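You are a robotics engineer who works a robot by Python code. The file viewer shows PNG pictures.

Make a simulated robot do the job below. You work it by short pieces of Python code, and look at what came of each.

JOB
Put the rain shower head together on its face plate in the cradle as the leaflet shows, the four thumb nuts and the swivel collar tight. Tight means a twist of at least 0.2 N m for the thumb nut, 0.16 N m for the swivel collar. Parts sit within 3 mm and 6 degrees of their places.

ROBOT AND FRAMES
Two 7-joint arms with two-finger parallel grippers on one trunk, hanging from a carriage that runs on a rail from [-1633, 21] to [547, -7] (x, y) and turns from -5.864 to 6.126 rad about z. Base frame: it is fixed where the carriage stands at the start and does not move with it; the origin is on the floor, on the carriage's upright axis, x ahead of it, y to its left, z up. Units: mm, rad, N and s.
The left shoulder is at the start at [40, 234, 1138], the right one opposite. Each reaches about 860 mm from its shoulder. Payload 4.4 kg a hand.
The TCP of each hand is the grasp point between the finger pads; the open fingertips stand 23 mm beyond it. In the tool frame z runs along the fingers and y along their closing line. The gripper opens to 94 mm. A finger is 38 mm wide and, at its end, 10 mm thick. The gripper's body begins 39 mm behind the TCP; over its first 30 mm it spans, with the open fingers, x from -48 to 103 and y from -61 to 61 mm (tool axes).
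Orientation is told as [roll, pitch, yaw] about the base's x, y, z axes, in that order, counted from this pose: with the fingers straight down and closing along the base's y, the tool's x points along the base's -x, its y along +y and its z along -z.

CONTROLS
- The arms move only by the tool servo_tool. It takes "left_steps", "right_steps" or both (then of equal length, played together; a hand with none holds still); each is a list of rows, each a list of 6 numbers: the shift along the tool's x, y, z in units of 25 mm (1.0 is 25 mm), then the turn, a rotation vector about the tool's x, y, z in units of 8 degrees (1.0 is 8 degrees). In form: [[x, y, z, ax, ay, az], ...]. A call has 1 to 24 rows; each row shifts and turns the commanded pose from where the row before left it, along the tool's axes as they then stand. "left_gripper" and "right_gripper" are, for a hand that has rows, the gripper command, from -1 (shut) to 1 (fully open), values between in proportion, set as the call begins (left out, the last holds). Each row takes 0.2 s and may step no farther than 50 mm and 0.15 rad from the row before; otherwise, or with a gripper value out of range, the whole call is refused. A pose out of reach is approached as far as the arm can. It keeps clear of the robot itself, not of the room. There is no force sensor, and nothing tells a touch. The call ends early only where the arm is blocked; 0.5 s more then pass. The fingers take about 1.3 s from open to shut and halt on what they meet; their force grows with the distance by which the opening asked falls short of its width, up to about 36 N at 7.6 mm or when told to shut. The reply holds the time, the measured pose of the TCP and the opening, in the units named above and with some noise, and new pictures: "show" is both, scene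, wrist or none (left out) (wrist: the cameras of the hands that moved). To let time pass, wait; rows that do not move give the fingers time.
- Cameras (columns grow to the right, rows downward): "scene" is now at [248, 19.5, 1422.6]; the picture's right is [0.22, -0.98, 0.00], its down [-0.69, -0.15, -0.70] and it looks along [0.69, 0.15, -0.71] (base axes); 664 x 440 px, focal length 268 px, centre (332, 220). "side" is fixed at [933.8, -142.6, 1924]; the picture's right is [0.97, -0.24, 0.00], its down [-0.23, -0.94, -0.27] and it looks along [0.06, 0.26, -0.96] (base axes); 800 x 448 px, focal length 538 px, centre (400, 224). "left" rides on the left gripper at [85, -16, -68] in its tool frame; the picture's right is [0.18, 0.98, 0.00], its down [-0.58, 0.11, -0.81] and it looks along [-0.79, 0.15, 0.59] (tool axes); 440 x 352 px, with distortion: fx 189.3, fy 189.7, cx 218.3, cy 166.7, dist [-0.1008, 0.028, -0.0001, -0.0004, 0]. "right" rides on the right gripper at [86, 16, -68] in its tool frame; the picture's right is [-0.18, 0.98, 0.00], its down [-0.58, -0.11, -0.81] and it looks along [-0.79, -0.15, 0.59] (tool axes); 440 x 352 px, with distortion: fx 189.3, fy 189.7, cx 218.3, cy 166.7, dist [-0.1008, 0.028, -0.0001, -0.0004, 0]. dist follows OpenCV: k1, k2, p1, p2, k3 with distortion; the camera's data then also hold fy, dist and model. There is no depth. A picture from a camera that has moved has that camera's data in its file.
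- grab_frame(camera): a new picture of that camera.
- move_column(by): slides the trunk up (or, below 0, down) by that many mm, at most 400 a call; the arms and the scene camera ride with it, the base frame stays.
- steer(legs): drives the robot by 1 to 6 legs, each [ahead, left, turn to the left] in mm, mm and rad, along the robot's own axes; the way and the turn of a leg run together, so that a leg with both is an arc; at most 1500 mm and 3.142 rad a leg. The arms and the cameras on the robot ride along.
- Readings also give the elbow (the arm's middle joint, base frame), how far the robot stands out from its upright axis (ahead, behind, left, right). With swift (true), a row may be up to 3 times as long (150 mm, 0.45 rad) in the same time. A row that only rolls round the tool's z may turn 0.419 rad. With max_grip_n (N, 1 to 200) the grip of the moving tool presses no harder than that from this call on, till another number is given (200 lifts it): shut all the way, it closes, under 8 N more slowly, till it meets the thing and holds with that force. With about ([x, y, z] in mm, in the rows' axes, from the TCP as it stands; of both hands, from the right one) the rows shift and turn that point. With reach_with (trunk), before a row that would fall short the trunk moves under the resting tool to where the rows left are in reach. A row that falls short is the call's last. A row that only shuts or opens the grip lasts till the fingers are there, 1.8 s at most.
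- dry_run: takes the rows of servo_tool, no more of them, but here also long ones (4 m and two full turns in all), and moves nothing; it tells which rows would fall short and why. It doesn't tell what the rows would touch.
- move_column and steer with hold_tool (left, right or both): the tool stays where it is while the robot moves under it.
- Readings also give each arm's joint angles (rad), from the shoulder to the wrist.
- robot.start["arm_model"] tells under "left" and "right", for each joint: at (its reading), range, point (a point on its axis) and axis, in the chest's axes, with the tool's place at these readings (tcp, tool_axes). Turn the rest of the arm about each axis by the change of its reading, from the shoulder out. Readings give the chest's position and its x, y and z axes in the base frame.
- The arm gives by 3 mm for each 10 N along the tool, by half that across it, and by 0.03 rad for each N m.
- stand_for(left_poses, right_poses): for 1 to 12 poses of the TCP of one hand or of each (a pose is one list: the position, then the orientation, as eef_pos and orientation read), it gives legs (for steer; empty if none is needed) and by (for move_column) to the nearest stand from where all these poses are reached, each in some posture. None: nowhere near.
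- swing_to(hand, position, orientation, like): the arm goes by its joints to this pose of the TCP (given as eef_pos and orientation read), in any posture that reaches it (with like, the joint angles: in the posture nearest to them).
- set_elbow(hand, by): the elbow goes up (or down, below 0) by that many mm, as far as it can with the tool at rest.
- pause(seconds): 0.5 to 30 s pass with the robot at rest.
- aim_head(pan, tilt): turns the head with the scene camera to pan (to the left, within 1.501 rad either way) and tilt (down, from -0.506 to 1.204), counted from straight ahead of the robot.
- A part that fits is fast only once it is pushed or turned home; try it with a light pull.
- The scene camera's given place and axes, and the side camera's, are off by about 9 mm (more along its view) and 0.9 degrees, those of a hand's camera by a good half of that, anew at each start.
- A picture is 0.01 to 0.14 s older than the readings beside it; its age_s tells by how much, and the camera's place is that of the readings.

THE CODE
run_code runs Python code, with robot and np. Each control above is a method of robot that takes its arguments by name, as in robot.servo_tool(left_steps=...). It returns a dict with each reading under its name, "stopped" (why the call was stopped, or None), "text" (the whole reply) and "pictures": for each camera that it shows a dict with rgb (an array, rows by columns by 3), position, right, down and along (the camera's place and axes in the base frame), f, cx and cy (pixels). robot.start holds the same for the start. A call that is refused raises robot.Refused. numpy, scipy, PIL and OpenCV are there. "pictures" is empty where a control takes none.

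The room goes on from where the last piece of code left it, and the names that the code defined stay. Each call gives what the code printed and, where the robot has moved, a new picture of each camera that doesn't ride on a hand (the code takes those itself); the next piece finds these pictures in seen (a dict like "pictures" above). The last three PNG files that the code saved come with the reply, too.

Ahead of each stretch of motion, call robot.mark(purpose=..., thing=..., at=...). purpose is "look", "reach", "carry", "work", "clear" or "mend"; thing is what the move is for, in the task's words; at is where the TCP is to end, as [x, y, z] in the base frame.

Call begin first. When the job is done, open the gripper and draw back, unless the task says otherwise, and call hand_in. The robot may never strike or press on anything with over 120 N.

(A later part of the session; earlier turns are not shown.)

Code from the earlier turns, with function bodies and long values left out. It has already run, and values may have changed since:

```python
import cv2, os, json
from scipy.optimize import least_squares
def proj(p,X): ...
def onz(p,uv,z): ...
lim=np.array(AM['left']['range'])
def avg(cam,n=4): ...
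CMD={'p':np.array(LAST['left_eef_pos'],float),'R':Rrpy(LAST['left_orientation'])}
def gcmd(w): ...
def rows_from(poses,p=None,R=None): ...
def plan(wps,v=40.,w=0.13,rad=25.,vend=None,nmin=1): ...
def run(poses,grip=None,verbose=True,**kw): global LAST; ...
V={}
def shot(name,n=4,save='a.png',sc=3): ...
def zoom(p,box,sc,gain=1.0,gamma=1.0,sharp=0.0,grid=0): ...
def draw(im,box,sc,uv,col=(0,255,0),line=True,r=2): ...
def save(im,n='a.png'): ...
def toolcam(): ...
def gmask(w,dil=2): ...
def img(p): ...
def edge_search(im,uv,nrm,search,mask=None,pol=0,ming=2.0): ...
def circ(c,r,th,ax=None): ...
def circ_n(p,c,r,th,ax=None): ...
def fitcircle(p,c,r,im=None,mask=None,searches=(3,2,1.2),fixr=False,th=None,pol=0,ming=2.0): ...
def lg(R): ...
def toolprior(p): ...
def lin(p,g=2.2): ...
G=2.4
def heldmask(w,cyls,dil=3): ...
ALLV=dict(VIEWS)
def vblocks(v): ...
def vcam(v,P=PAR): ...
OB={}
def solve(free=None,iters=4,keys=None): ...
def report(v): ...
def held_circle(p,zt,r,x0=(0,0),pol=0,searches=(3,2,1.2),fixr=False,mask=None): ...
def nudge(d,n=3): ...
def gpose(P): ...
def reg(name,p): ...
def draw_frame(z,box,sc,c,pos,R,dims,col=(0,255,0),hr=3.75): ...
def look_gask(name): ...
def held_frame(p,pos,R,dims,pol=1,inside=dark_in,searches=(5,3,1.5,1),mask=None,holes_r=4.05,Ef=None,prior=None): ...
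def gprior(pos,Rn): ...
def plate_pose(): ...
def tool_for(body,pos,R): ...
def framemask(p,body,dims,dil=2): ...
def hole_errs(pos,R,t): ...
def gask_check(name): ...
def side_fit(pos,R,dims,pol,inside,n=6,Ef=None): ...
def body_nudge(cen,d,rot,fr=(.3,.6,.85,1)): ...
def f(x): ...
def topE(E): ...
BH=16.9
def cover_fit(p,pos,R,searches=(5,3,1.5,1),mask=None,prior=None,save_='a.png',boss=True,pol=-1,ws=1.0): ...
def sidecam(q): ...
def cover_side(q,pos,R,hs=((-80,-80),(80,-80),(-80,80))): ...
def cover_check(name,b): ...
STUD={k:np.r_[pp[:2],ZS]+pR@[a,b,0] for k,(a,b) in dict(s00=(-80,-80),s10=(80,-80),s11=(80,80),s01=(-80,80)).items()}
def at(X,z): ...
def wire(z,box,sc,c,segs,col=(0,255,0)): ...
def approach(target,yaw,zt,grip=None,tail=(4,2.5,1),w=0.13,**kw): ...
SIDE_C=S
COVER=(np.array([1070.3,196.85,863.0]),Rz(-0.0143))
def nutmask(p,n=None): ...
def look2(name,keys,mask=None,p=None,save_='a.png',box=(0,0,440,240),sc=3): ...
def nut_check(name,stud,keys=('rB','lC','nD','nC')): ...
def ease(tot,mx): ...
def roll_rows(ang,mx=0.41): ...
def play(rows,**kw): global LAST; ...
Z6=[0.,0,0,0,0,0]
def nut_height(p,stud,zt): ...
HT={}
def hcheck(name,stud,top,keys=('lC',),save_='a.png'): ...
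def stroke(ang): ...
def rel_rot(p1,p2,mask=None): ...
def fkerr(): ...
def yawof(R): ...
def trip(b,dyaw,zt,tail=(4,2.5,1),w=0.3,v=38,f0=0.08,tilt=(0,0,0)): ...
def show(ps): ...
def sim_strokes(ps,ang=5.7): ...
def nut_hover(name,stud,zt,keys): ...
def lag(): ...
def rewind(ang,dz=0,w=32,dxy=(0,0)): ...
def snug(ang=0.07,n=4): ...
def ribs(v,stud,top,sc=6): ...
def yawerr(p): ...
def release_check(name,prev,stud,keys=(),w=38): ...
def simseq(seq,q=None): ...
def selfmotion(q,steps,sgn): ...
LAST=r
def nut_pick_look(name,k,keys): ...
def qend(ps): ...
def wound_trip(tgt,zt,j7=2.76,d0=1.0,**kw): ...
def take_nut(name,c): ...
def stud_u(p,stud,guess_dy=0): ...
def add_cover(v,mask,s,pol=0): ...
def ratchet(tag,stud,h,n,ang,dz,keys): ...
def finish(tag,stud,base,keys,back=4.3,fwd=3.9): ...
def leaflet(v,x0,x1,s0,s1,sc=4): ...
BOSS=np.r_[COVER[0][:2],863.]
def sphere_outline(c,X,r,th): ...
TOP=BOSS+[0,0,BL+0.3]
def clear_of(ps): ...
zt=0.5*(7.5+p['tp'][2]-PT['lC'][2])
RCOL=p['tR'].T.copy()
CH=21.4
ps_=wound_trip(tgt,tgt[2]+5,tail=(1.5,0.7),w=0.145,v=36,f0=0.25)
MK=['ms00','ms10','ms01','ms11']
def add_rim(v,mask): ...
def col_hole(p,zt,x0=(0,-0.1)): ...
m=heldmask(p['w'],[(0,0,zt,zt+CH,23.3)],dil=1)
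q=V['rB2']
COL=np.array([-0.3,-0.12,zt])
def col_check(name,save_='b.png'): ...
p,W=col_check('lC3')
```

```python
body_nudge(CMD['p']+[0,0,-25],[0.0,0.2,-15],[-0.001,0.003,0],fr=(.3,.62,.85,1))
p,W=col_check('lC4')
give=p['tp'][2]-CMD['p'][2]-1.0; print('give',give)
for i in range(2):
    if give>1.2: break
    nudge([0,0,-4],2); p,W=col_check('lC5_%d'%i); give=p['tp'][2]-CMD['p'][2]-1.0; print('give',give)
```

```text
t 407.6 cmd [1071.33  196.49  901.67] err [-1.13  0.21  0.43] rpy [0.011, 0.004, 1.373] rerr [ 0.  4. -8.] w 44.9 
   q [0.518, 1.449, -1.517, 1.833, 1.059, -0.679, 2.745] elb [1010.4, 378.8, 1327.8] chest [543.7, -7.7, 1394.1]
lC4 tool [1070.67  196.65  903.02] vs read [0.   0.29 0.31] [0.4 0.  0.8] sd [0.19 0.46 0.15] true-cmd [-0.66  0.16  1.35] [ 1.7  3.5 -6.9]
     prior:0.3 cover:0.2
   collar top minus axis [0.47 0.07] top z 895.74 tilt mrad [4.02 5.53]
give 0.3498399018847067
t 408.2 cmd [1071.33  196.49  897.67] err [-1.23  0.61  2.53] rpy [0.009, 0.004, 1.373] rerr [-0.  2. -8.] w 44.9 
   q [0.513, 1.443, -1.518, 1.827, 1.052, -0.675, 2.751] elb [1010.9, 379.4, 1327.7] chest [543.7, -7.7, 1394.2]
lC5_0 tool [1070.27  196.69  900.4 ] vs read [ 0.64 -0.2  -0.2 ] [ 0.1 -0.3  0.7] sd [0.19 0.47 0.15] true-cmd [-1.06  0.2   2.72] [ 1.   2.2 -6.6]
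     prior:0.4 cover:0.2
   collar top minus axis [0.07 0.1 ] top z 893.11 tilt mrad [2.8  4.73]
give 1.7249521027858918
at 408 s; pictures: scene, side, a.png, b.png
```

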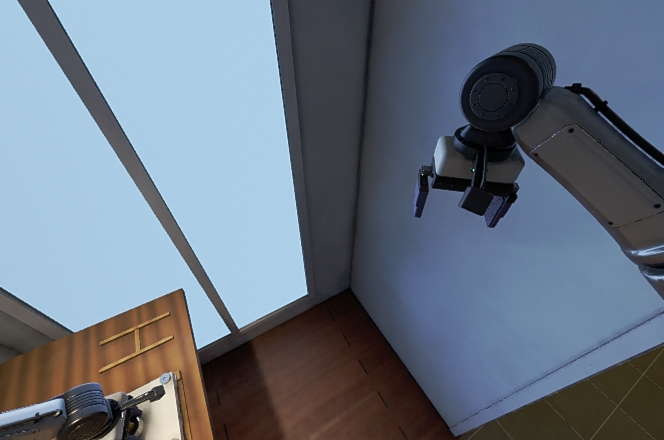

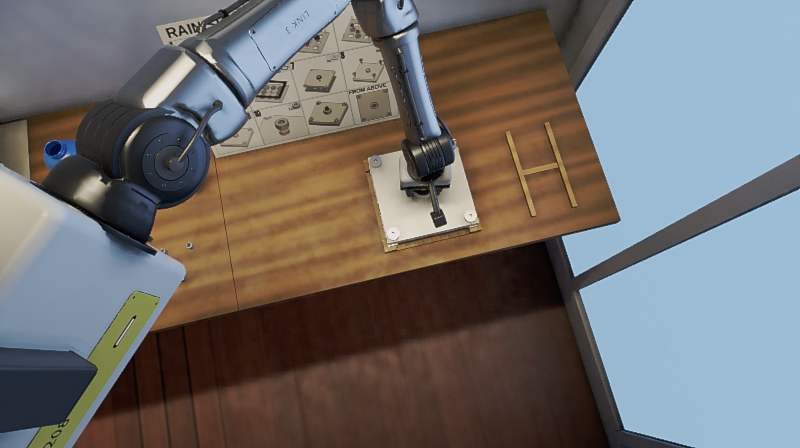

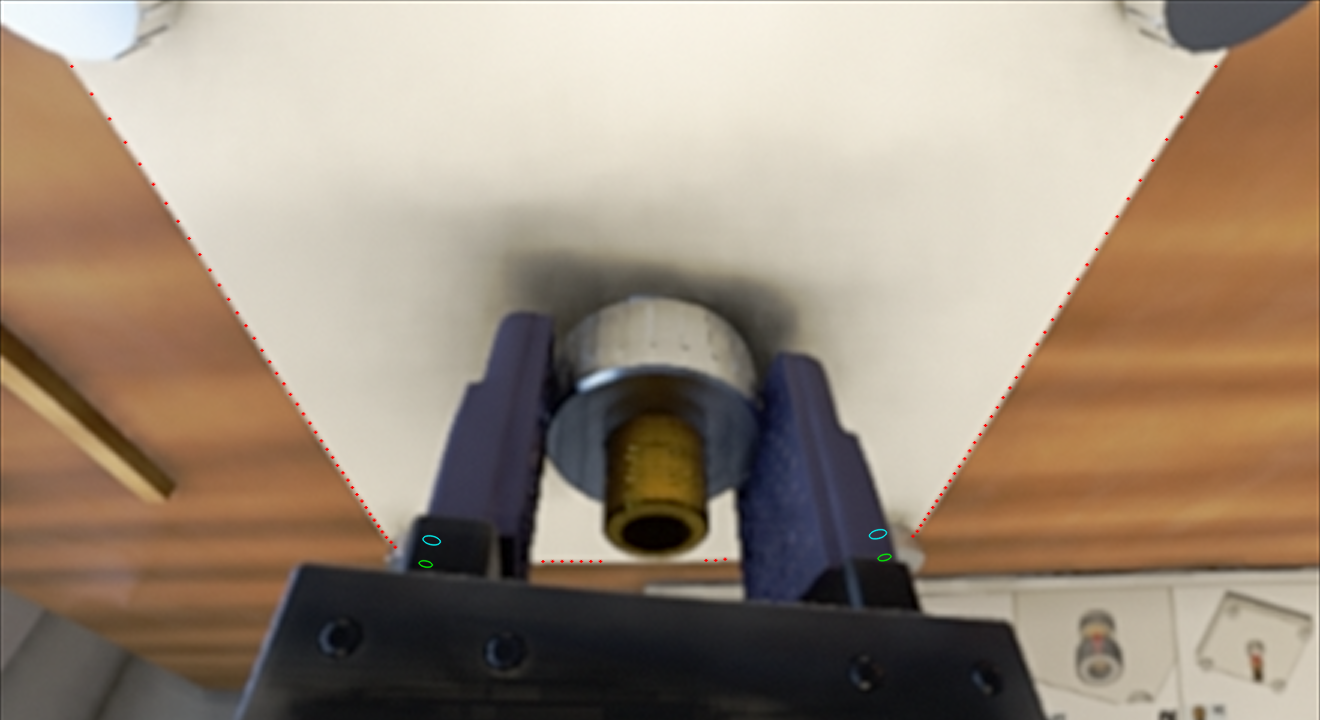

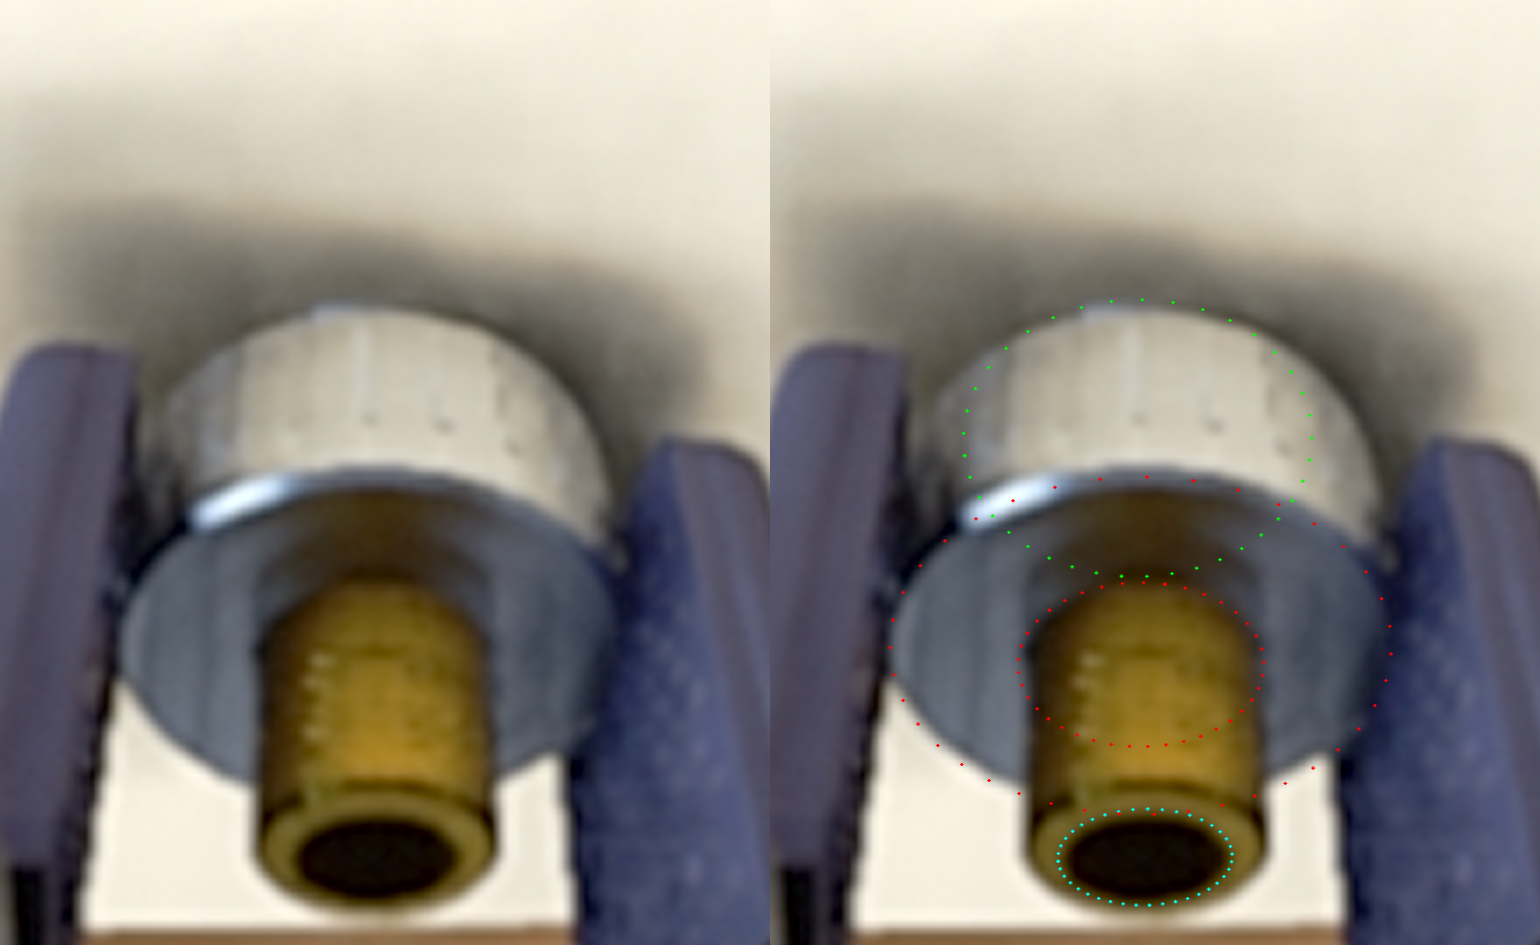

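```python
def col_height(p):
    """collar top below the neck's top, both read in the same picture"""
    c=dict(p,**toolcam()); zn=p['tp'][2]-TOP[2]
    o=fitcircle(c,[-0.3,-0.1,zn],6.7,im=img(p),searches=(2.5,1.5,1),pol=1,ming=1.0); out=[]
    for th_ in(np.linspace(-0.35,0.35,13),):
        uv,n=circ_n(c,[o['c'][0],o['c'][1],p['zt']],23.0,th_); e,ok,g=edge_search(img(p),uv,n,2.5,None,1,2)
        zs=[least_squares(lambda z:np.hypot(*(onz(c,u,z[0])[:2]-o['c'][:2]))-23.0,[p['zt']]).x[0] for u in e[ok]]
    h=TOP[2]-(np.median(zs)-zn); print('   neck in tool',o['c'],'collar rim in tool z %.2f -> z %.2f'%(np.median(zs),h),'n',len(zs)); return h
def col_look(name,ztop,save_='b.png'):
    p=shot(name,save=None); zt=toolprior(p)[0][2]-ztop; p['zt']=zt
    p=look2(name,MK,heldmask(p['w'],[(0,0,zt,zt+CH,23.5),(0,0,p['eef'][2]-TOP[2],zt,10.8)],dil=2),p,save_=None); HT[name]=col_height(p)
    if save_: save(zoom(p,(140,70,300,200),6,1.1,0.8,sharp=0.7),save_)
    return p
V['lC5_0']['zt']=zt+0.6; h0=col_height(V['lC5_0'])
robot.mark(purpose='work',thing='swivel collar',at=[float(BOSS[0]),float(BOSS[1]),893.0])
print([v for k,v in LAST.items() if k.startswith('left joints allow')])
play(roll_rows(5.68)); p=col_look('lC6',891)
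```

```text
neck in tool [ -0.74   0.38 -12.99] collar rim in tool z 8.22 -> z 892.18 n 13
[[5.76, -0.175]]
t 411.6 cmd [1071.33  196.49  897.67] err [-0.83  0.71  0.63] rpy [-0.004, -0.006, 1.983] rerr [ 9. -9. -1.] w 44.9 
   q [0.908, 1.431, -1.96, 1.829, 1.025, -0.63, -2.848] elb [1022.5, 367.4, 1333.9] chest [543.6, -7.8, 1393.2]
   turn left [[0.175, -5.934]]
lC6 tool [1070.55  196.21  898.67] vs read [-0.06 -0.77  0.15] [-0.1 -0.2  0.9] sd [0.11 0.09 0.06] true-cmd [-0.78 -0.27  0.99] [ 9.4 -8.2 -0.7]
     prior:0.5 cover:0.3 ms00:0.6 ms11:0.7
   neck in tool [ -0.76  -0.02 -14.72] collar rim in tool z 7.82 -> z 890.84 n 13
at 412 s; pictures: scene, side, b.png
```

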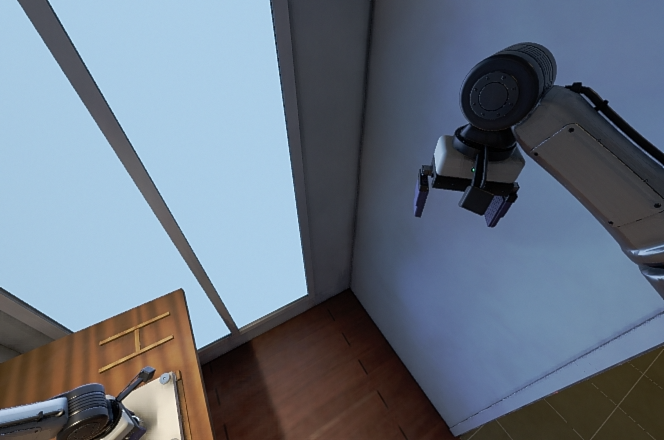

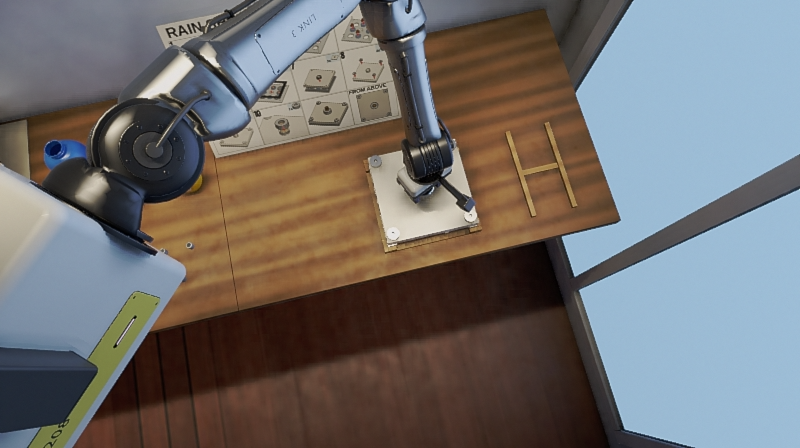

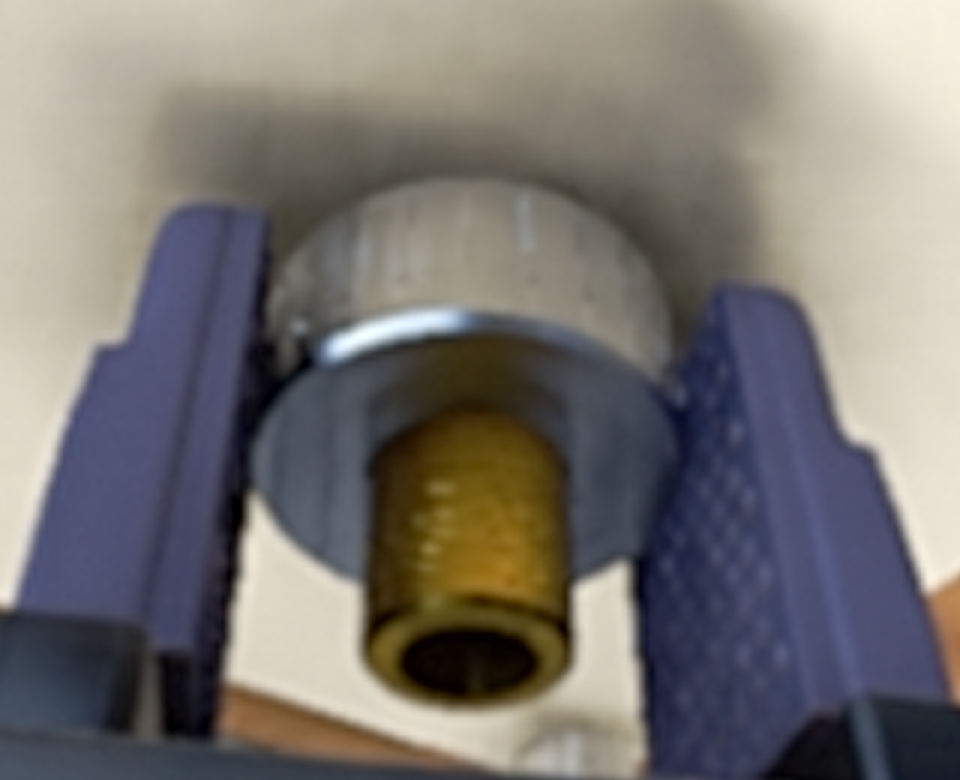

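```python
def col_stroke(ang,pitch=1.9):
    rows=[[0,0,float(pitch*a/(2*np.pi)/25),0,0,float(np.degrees(a)/8)] for a in ease(ang,0.41)]
    return play([Z6]+rows,left_gripper=-1,max_grip_n=24,swift=True)
zprev=V['lC6']['tp'][2]; h=HT['lC6']
for i in range(2):
    rewind(5.7,w=54); col_stroke(5.7)
    p=col_look('lC7_%d'%i,h-1.2); h2=HT['lC7_%d'%i]; print('drop %.2f lag %.1f %.1f'%(h-h2,lag(),fkerr()[2]))
    if h-h2<1.2 or lag()>7: h=h2; break
    h=h2
```

```text
t 415.7 cmd [1071.33  196.49  897.67] err [-0.83  0.71  0.23] rpy [0.011, 0.003, 1.4] rerr [ 1.  3. -1.] w 54.4 
   q [0.567, 1.44, -1.58, 1.824, 1.052, -0.667, 2.782] elb [1013.4, 377.7, 1323.7] chest [543.6, -7.7, 1393.3]
   turn left [[5.76, -0.175]]
t 420.2 cmd [1071.32  196.48  895.95] err [-1.42  0.12  1.35] rpy [0.003, -0.006, 1.978] rerr [ 6. -3. -6.] w 44.9 
   q [0.866, 1.429, -1.916, 1.822, 1.033, -0.628, -2.866] elb [1023.5, 366.6, 1332.8] chest [543.4, -6.9, 1393.0]
   turn left [[0.175, -5.934]]
lC7_0 tool [1070.6   196.36  897.03] vs read [ 0.54 -0.92 -0.23] [ 0.  -0.2  2.6] sd [0.12 0.1  0.06] true-cmd [-0.72 -0.12  1.08] [ 7.5 -3.2 -3.3]
     prior:0.9 cover:0.3 ms00:0.4 ms11:0.6
   neck in tool [ -0.3    0.03 -16.36] collar rim in tool z 7.33 -> z 889.70 n 10
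drop 1.14 lag -5.7 -5.4
at 420 s; pictures: scene, side, b.png
```

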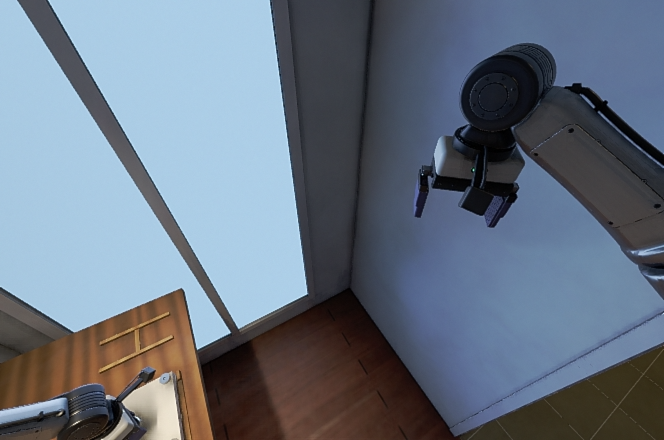

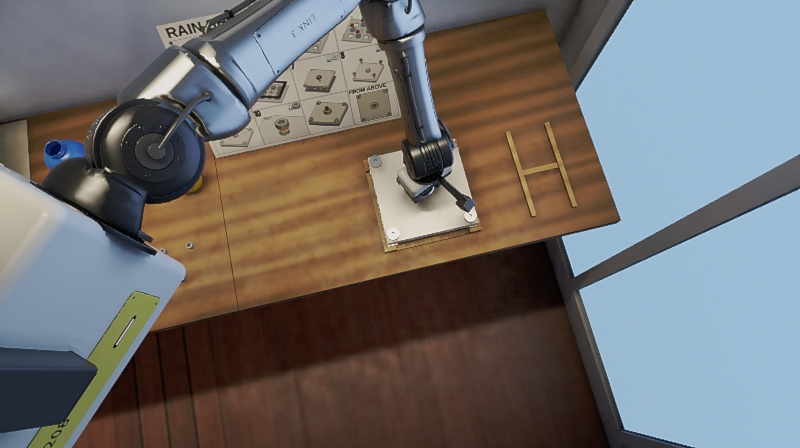

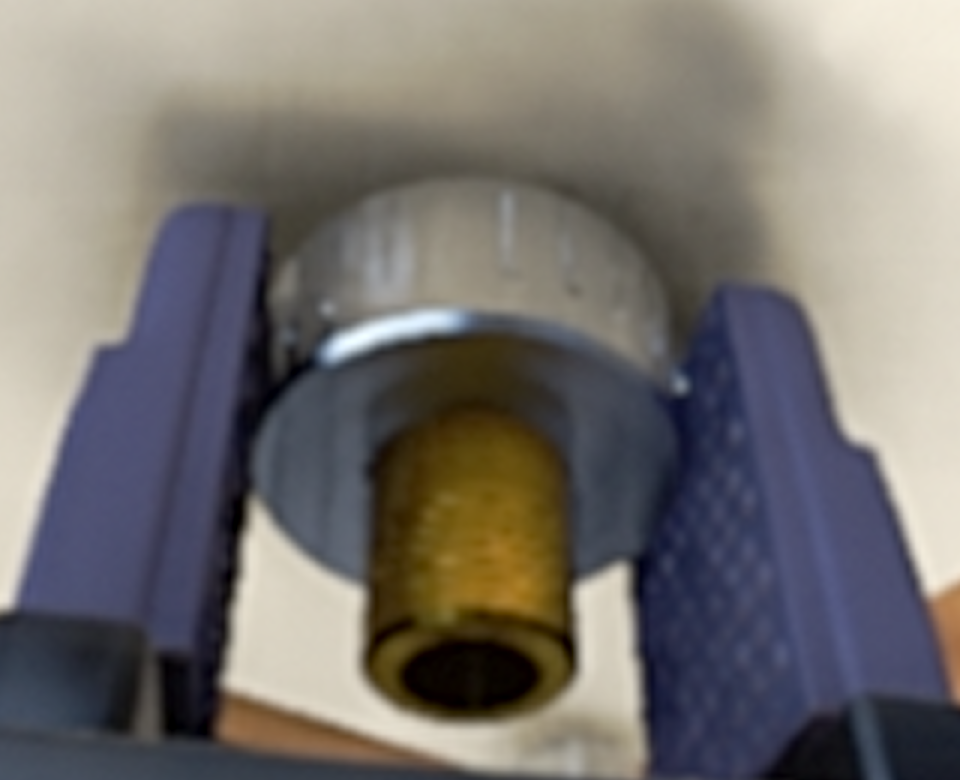

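```python
def col_height(p):
    c=dict(p,**toolcam()); Wb=p['tR'].T@(np.r_[BOSS[:2],888]-p['tp']); th_=np.r_[np.linspace(2.15,2.5,8),np.linspace(-2.5,-2.15,8),np.linspace(-0.3,0.3,9)]
    uv,n=circ_n(c,[Wb[0],Wb[1],p['zt']],22.6,th_); e,ok,g=edge_search(img(p),uv,n,2.5,gmask(p['w'],1),1,2)
    zs=np.array([least_squares(lambda z:np.hypot(*(onz(c,u,z[0])[:2]-Wb[:2]))-22.6,[p['zt']]).x[0] for u in e]); far=np.median(zs[:16][ok[:16]]); near=np.median(zs[16:][ok[16:]])
    h=p['tp'][2]-(far+near)/2; print('   collar rim in tool z near %.2f far %.2f -> top z %.2f'%(near,far,h)); return h
for v in('lC5_0','lC6','lC7_0'): V[v]['zt']=7.5; HT[v]=col_height(V[v])
h=HT['lC7_0']
for i in range(2):
    rewind(5.7,w=54); col_stroke(5.7)
    p=col_look('lC8_%d'%i,h-1.5); h2=HT['lC8_%d'%i]; print('drop %.2f lag %.1f %.1f'%(h-h2,lag(),fkerr()[2]))
    if h-h2<1.1 or lag()>5: h=h2; break
    h=h2
```

```text
collar rim in tool z near 8.11 far 8.10 -> top z 892.29
   collar rim in tool z near 8.17 far 8.27 -> top z 890.45
   collar rim in tool z near 8.09 far 8.03 -> top z 888.97
t 424.2 cmd [1071.32  196.48  895.95] err [-1.32  3.12  1.15] rpy [0.012, 0.004, 1.399] rerr [ 0.  5. -2.] w 53.9 
   q [0.51, 1.436, -1.518, 1.817, 1.051, -0.668, 2.775] elb [1011.5, 378.9, 1323.2] chest [543.5, -6.8, 1393.1]
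   turn left [[5.76, -0.175]]
t 428.6 cmd [1071.31  196.48  894.23] err [-2.01  0.72  0.97] rpy [0.001, -0.005, 1.977] rerr [ 6. -5. -7.] w 45.3 
   q [0.819, 1.422, -1.871, 1.812, 1.028, -0.627, -2.868] elb [1021.8, 368.0, 1331.5] chest [544.7, -7.6, 1395.6]
   turn left [[0.175, -5.934]]
lC8_0 tool [1070.33  196.91  895.3 ] vs read [ 0.8  -0.46  0.4 ] [-0.2 -0.5  1.1] sd [0.11 0.09 0.06] true-cmd [-0.98  0.43  1.07] [ 7.3 -4.9 -6. ]
     prior:0.6 cover:0.3 ms00:0.5 ms11:0.7
   collar rim in tool z near 7.57 far 7.60 -> top z 887.71
drop 1.26 lag -6.7 -7.3
t 432.4 cmd [1071.31  196.48  894.23] err [-1.81  0.62  0.87] rpy [0.009, 0.003, 1.398] rerr [ 1.  1. -2.] w 54.2 
   q [0.471, 1.431, -1.482, 1.81, 1.045, -0.665, 2.772] elb [1011.6, 380.7, 1323.2] chest [543.9, -6.7, 1395.8]
   turn left [[5.76, -0.175]]
t 436.6 cmd [1071.29  196.48  892.5 ] err [-1.59  0.62  0.9 ] rpy [0.002, -0.005, 1.983] rerr [ 6. -4. -1.] w 45.3 
   q [0.876, 1.414, -1.941, 1.806, 1.025, -0.613, -2.848] elb [1026.4, 364.3, 1329.6] chest [544.4, -6.8, 1397.0]
   turn left [[0.175, -5.934]]
lC8_1 tool [1070.46  196.69  893.77] vs read [ 0.38 -0.48 -0.23] [-0.2 -0.7  3.4] sd [0.11 0.09 0.06] true-cmd [-0.83  0.21  1.27] [ 7.4 -5.   1.8]
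     prior:1.0 cover:0.4 ms00:0.4 ms11:0.7
   collar rim in tool z near 7.48 far 7.42 -> top z 886.32
drop 1.40 lag -0.7 0.2
at 437 s; pictures: scene, side, b.png
```

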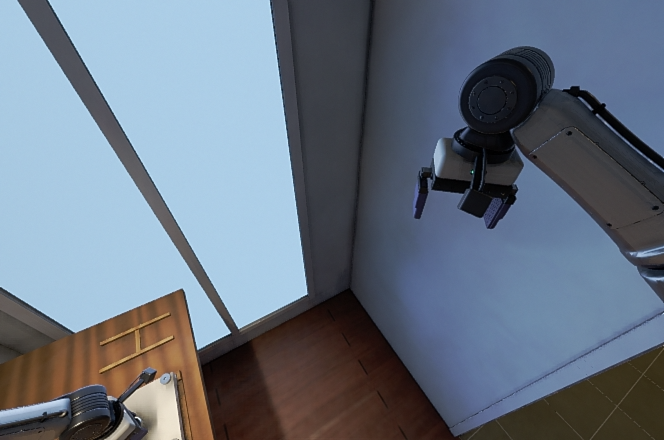

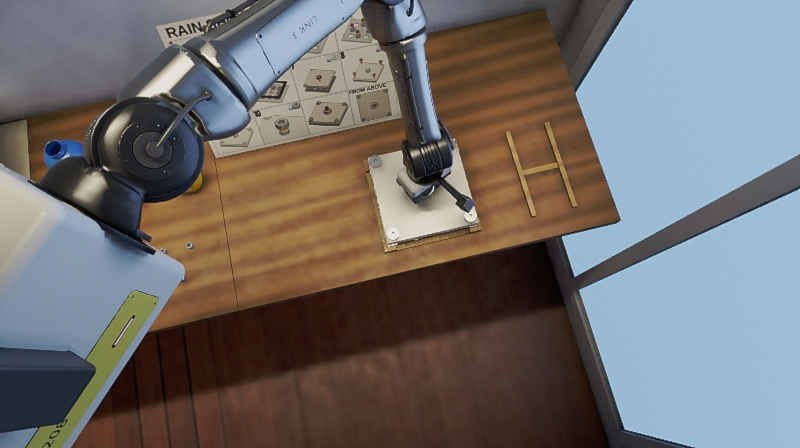

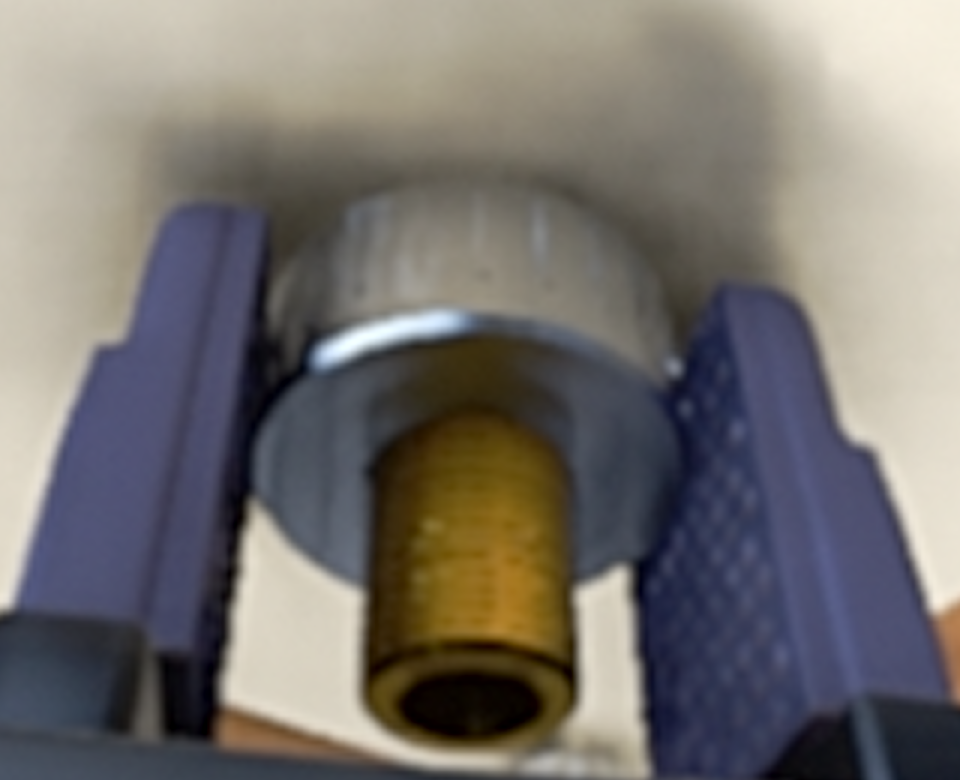

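```python
rewind(5.7,w=54); col_stroke(5.3,pitch=1.0)
p=col_look('lC9',h-1.0); h2=HT['lC9']; print('drop %.2f lag %.1f %.1f'%(h-h2,lag(),fkerr()[2])); h=h2
```

```text
t 440.5 cmd [1071.29  196.48  892.5 ] err [-1.19  1.12  2.6 ] rpy [0.011, 0.003, 1.402] rerr [1. 3. 1.] w 53.8 
   q [0.518, 1.426, -1.536, 1.801, 1.051, -0.661, 2.777] elb [1015.0, 380.0, 1323.3] chest [544.6, -6.8, 1396.9]
   turn left [[5.76, -0.175]]
t 444.7 cmd [1071.29  196.47  891.66] err [-0.49  1.03  1.94] rpy [0.006, -0.008, 2.385] rerr [3. 2. 1.] w 45.5 
   q [0.855, 1.419, -1.915, 1.805, 1.045, -0.614, -2.471] elb [1026.4, 365.7, 1330.7] chest [544.1, -7.2, 1396.0]
   turn left [[0.524, -5.411]]
lC9 tool [1070.61  196.72  893.16] vs read [ 0.07 -0.4  -0.14] [-0.2  0.3  6.5] sd [0.1  0.12 0.06] true-cmd [-0.68  0.25  1.51] [2.8 2.6 6.7]
     prior:1.8 cover:0.3 ms00:0.3 ms11:0.7
   collar rim in tool z near 7.52 far 7.39 -> top z 885.71
drop 0.61 lag 1.3 0.3
at 445 s; pictures: scene, side, b.png
```

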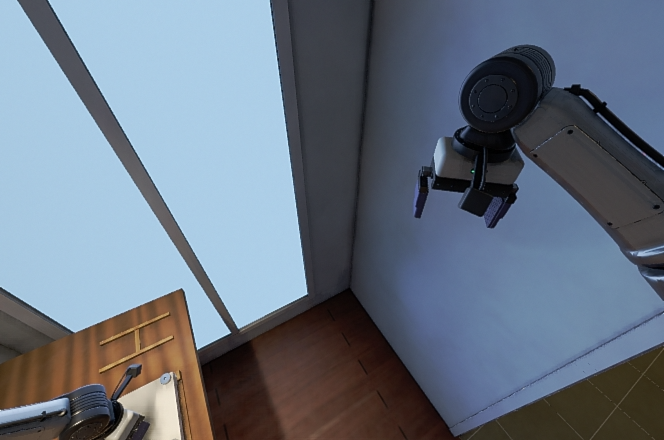

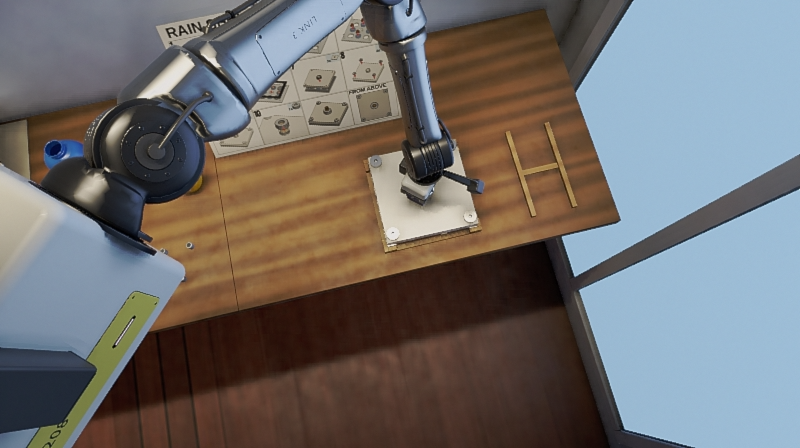

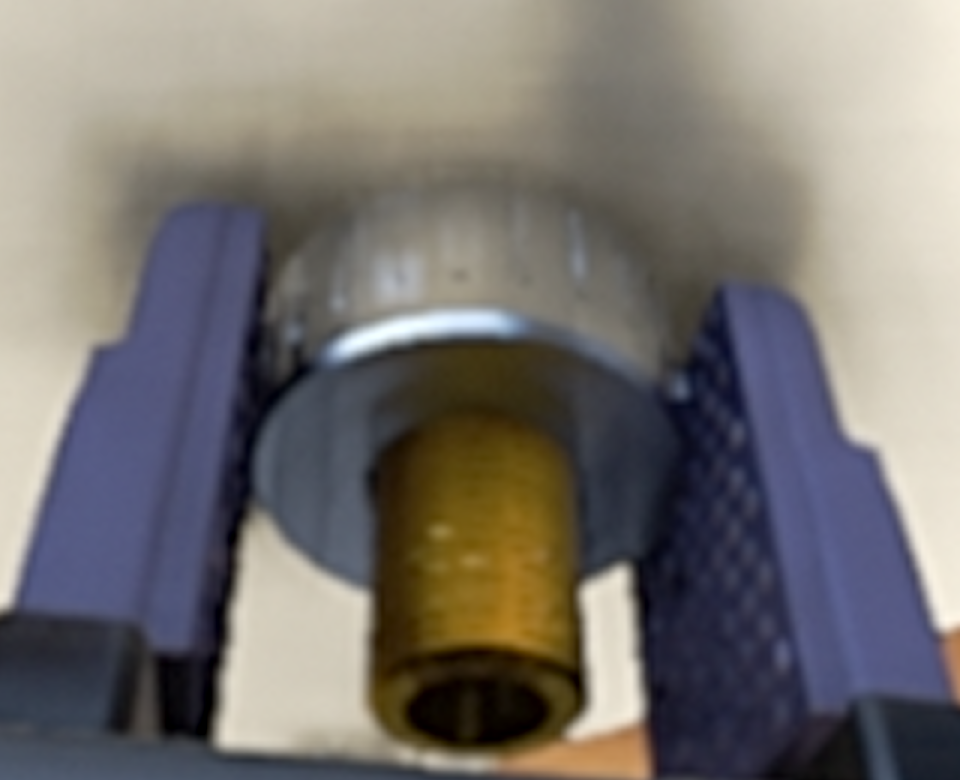

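```python
S=avg('side',8)
def shift_of(A,B,box):
    x0,y0,x1,y1=box; a=A['f32'][y0:y1,x0:x1].mean(2); b=B['f32'][y0:y1,x0:x1].mean(2); M=np.eye(2,3,dtype=np.float32)
    try: cc,M=cv2.findTransformECC(a,b,M,cv2.MOTION_TRANSLATION,(3,100,1e-5),None,1); return M[:,2].round(2),round(cc,2)
    except Exception as ex: return None
for nm,box in(('cradle near left',(381,246,402,256)),('cradle near right',(474,226,486,236)),('H rest',(520,200,545,222))): print(nm,shift_of(SIDE_C,S,box))
cover_side(S,COVER[0],COVER[1],hs=((-80,-80),(80,-80)))
box=(350,120,500,270); save(np.hstack([zoom(SIDE_C,box,5,1.1,0.8),zoom(S,box,5,1.1,0.8)]),'c.png')
L=lambda:0.5*(lag()+fkerr()[2]); ls=[L()]
for i in range(4):
    if ls[-1]>=5: break
    snug(0.09,3); ls.append(L())
print(ls); p=col_look('lC10',h)
```

```text
cradle near left (array([-0.11,  0.02], dtype=float32), 0.97)
cradle near right (array([ 0.5 , -0.12], dtype=float32), 0.88)
H rest (array([-0.01,  0.01], dtype=float32), 1.0)
  edges: shift [0.12 0.08] turn mrad -7.7 bias -0.17 n [29, 0, 46, 50]
  holes: shift [2.59 4.39] turn mrad -10.3 [ 0.64 -0.15 -0.64  0.17]
t 445.5 cmd [1071.29  196.47  891.66] err [-0.39  0.83  1.94] rpy [0.008, -0.006, 2.297] rerr [1. 2. 3.] w 45.0 
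   q [0.857, 1.417, -1.916, 1.805, 1.042, -0.613, -2.555] elb [1024.8, 363.7, 1331.3] chest [544.2, -7.3, 1396.1]
   turn left [[0.524, -5.585]]
t 446.3 cmd [1071.29  196.47  891.66] err [-0.79  1.23  1.94] rpy [0.006, -0.004, 2.219] rerr [ 2. -1. 15.] w 45.3 
   q [0.859, 1.417, -1.92, 1.806, 1.038, -0.614, -2.628] elb [1024.8, 363.7, 1331.3] chest [544.2, -7.2, 1396.1]
   turn left [[0.349, -5.585]]
[np.float64(0.8417660806345363), np.float64(2.7838693040854916), np.float64(15.262681158756813)]
lC10 tool [1070.35  196.8   893.14] vs read [ 0.03 -0.76 -0.07] [-0.4  0.2 10.8] sd [0.1  0.11 0.06] true-cmd [-0.93  0.33  1.48] [ 2.6 -0.4 25.2]
     prior:3.0 cover:0.4 ms00:0.3 ms11:0.4
   collar rim in tool z near 7.30 far 7.30 -> top z 885.84
at 446 s; pictures: scene, side, c.png, b.png
```

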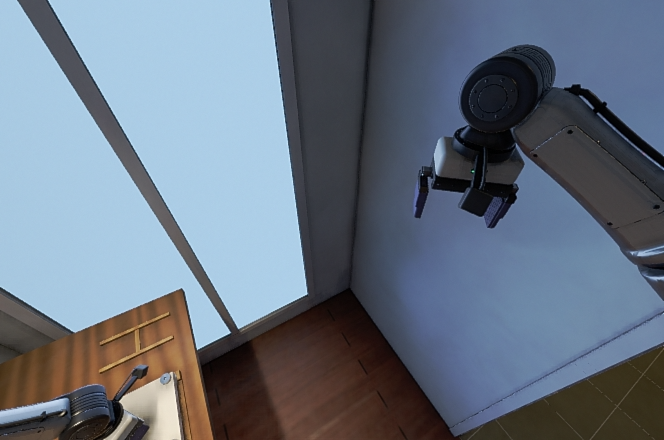

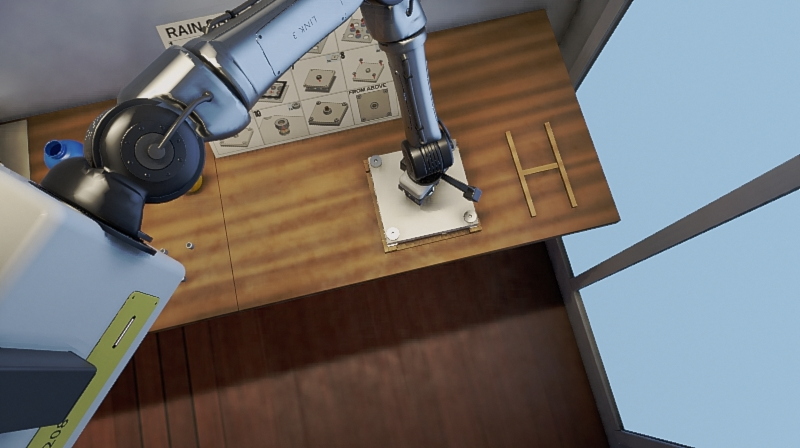

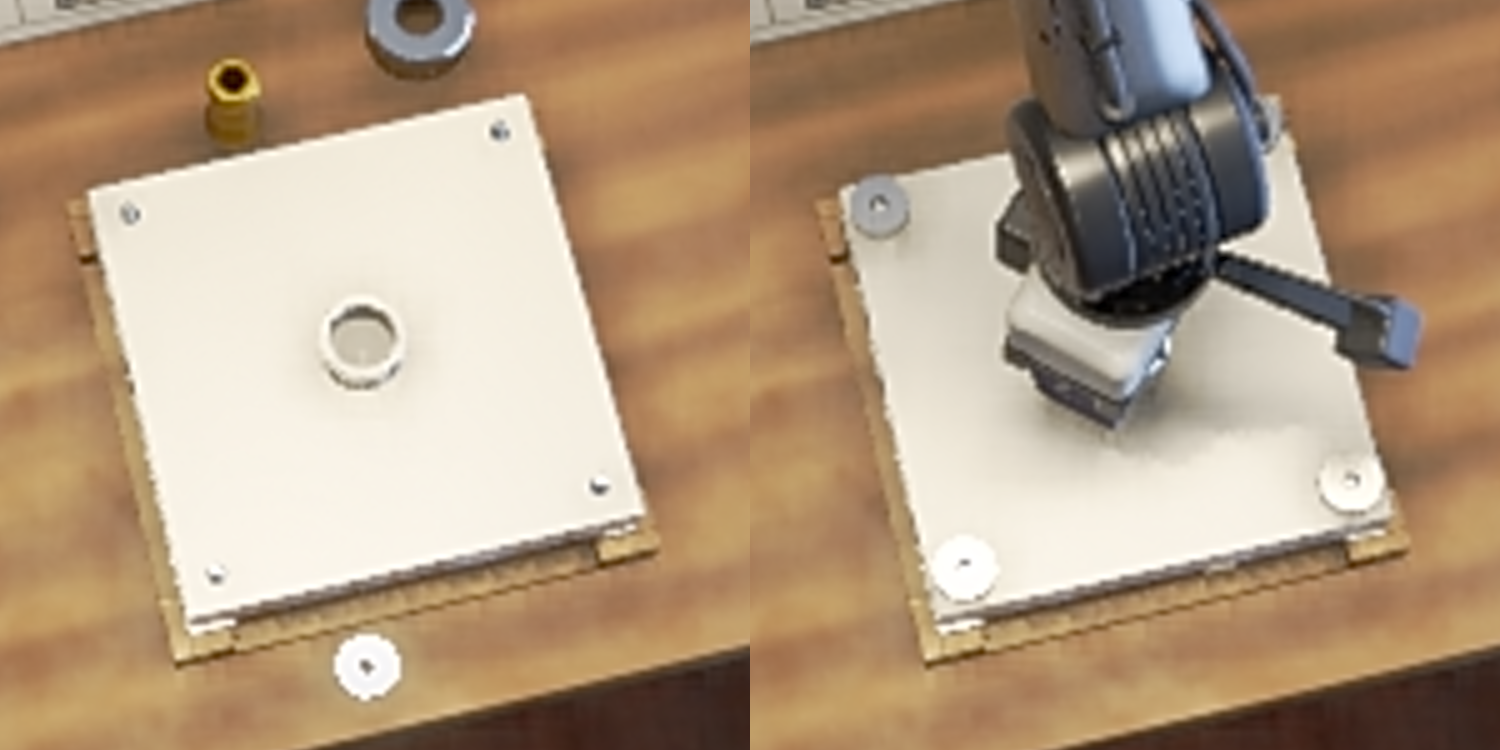

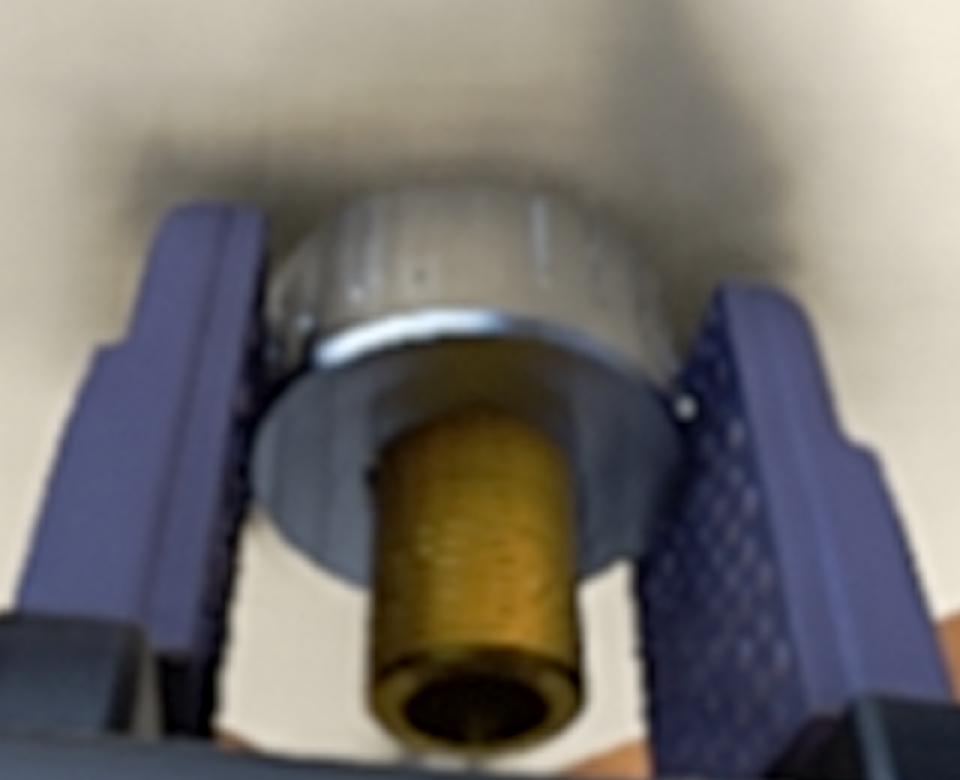

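```python
robot.mark(purpose='clear',thing='swivel collar',at=[float(BOSS[0]),float(BOSS[1]),960.0])
l0,f0=lag(),fkerr()[2]; play([Z6],left_gripper=gcmd(66),max_grip_n=200)
print('SPRING-BACK mrad: pose reading %.1f, joints %.1f'%(l0-lag(),f0-fkerr()[2]))
p=col_look('lC11',h); save(zoom(p,(0,0,440,240),3),'a.png')
o=fitcircle(p['cam'],TOP,6.7,im=img(p),searches=(2.5,1.5,1),pol=1,ming=1.0); print('neck top off axis',o['c']-TOP,o['r'],o['frac'])
S=avg('side',8); cover_side(S,COVER[0],COVER[1],hs=((-80,-80),(80,-80))); c=sidecam(S)
for k in('s00','s10','s01'):
    o=fitcircle(c,np.r_[STUD[k][:2],876.2],12.4,im=lin(c,G),searches=(1.5,1,0.8),ming=0.3); print(k,o['c'][:2]-STUD[k][:2],o['r'],o['frac'])
```

```text
t 447.0 cmd [1071.29  196.47  891.66] err [-2.39  1.63  2.34] rpy [0.007, -0.004, 2.2] rerr [ 1.  0. -4.] w 66.0 
   q [0.859, 1.417, -1.922, 1.805, 1.038, -0.613, -2.648] elb [1024.8, 363.7, 1331.3] chest [544.3, -7.0, 1396.1]
   turn left [[0.349, -5.585]]
SPRING-BACK mrad: pose reading 19.0, joints 19.8
lC11 tool [1070.78  197.52  893.07] vs read [ 1.25 -0.4  -0.4 ] [ 0.3 -0.8  8.6] sd [0.1  0.11 0.06] true-cmd [-0.51  1.04  1.41] [3.6 0.1 4.6]
     prior:2.5 cover:0.3 ms00:0.3 ms11:0.4
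   collar rim in tool z near 7.47 far 7.11 -> top z 885.78
neck top off axis [ 0.09 -0.63  0.  ] 6.661304424568293 0.8166666666666667
  edges: shift [0.13 0.09] turn mrad -8.1 bias -0.17 n [36, 0, 46, 50]
  holes: shift [1.42 4.6 ] turn mrad -8.0 [ 0.16 -0.04 -0.16  0.04]
s00 [-0.54  0.92] 12.860780113361939 0.9666666666666667
s10 [-0.21 -0.35] 12.781258850182965 0.9666666666666667
s01 [-0.35 -1.13] 14.269019334657205 1.0
at 447 s; pictures: scene, side, b.png, a.png
```

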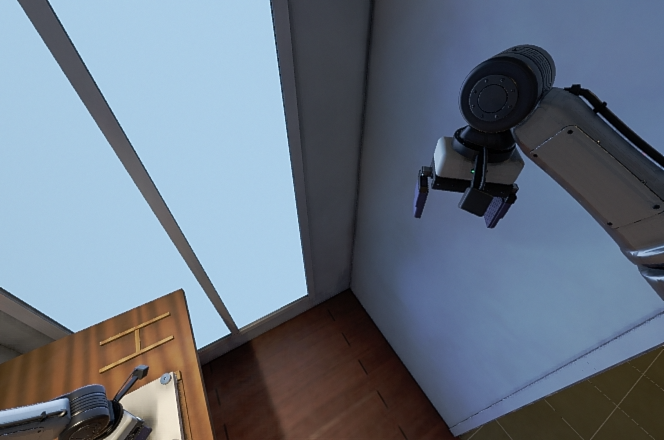

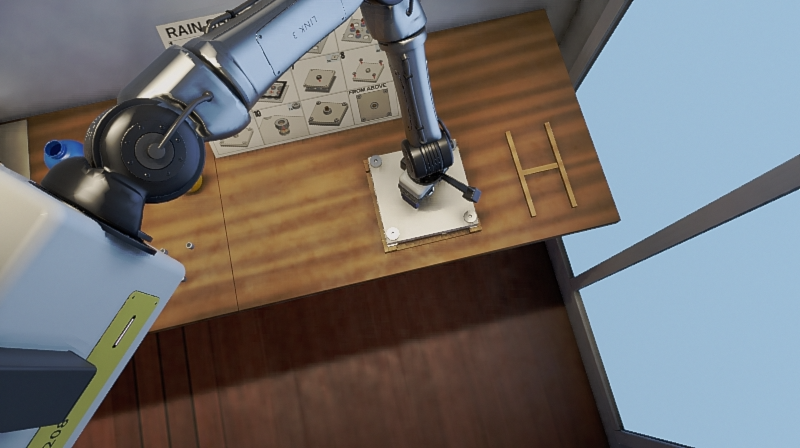

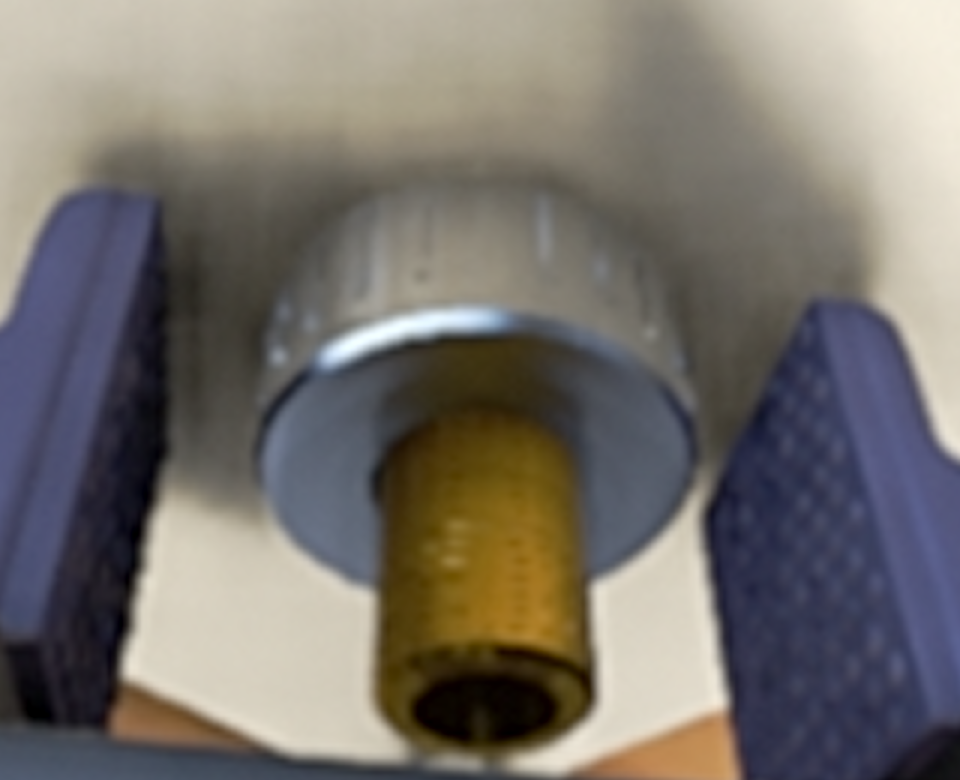

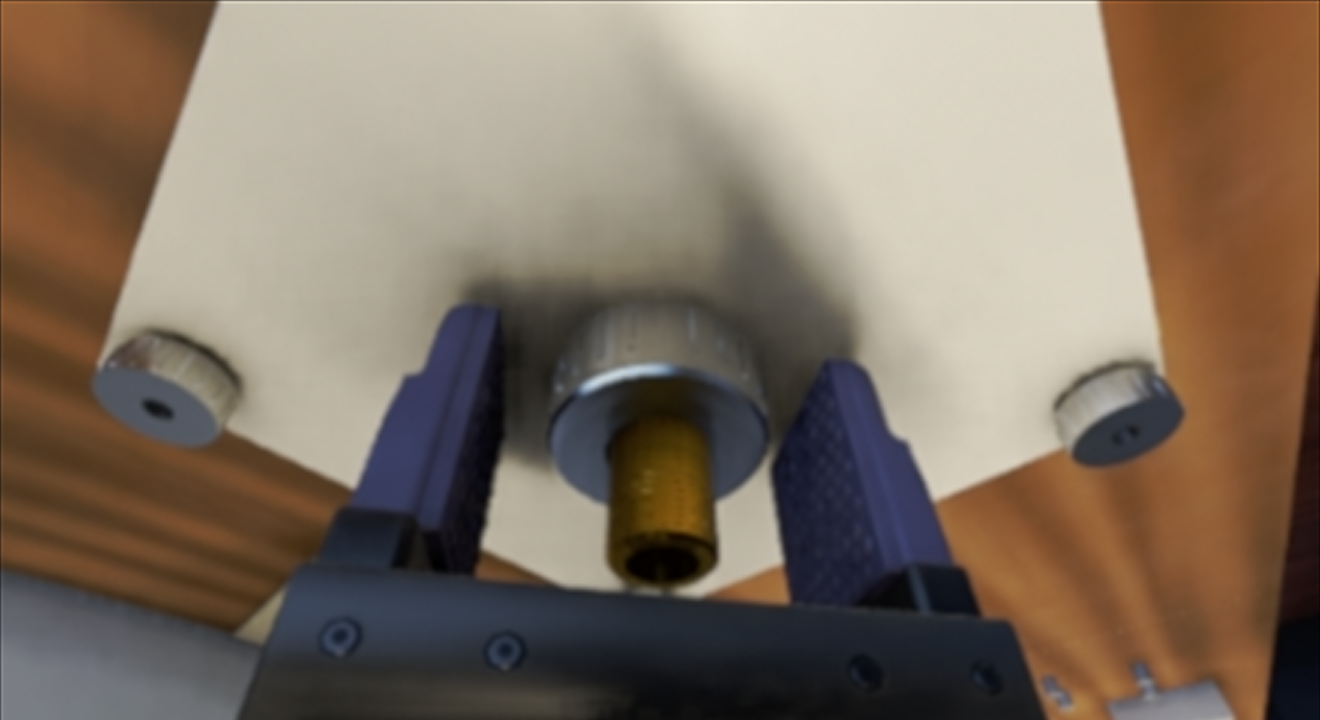

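```python
a=CMD['p'].copy(); y=yawof(CMD['R']); end=np.array([1010.,185,1050])
robot.mark(purpose='clear',thing='swivel collar',at=end.tolist())
ps_=plan([((a[0],a[1],975),y),(end,y)],v=34,rad=25); qq,el=qend(ps_); print(qq[-1],el[-1].round(),el[:,1].max().round(),np.minimum(qq-lim[:,0],lim[:,1]-qq).min(0),[p.round().tolist() for p,_ in ps_])
assert el[:,1].max()<470; print(robot.dry_run(left_steps=rows_from(ps_))['text'])
run(ps_,grip=94)
p=shot('end',save=None); save(zoom(p,(0,0,440,240),3),'a.png')
S=avg('side',8); save(zoom(S,(330,100,530,280),6,1.05,0.85),'b.png')
sc_=avg('scene',4); save(zoom(sc_,(40,340,240,440),6,1.05,0.85),'c.png')
```

```text
[ 1.    1.76 -1.79  2.33  1.05 -0.95 -2.6 ] [ 959.  438. 1413.] 438.0 [1.97 0.8  0.65 0.18 1.77 1.05 0.3 ] [[1071.0, 196.0, 903.0], [1071.0, 196.0, 927.0], [1071.0, 196.0, 956.0], [1063.0, 195.0, 982.0], [1047.0, 192.0, 1005.0], [1028.0, 188.0, 1028.0], [1016.0, 186.0, 1043.0], [1010.0, 185.0, 1050.0]]
every row is in reach
t 449.2 cmd [1010.  185. 1050.] err [-0.7  0.5  1.1] rpy [0.004, -0.006, 2.201] rerr [ 2.  7. -3.] w 93.9 
   q [0.97, 1.778, -1.744, 2.342, 1.075, -0.963, -2.623] elb [956.3, 441.4, 1409.5] chest [544.6, -7.2, 1390.0]
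at 449 s; pictures: scene, side, a.png, b.png, c.png
```

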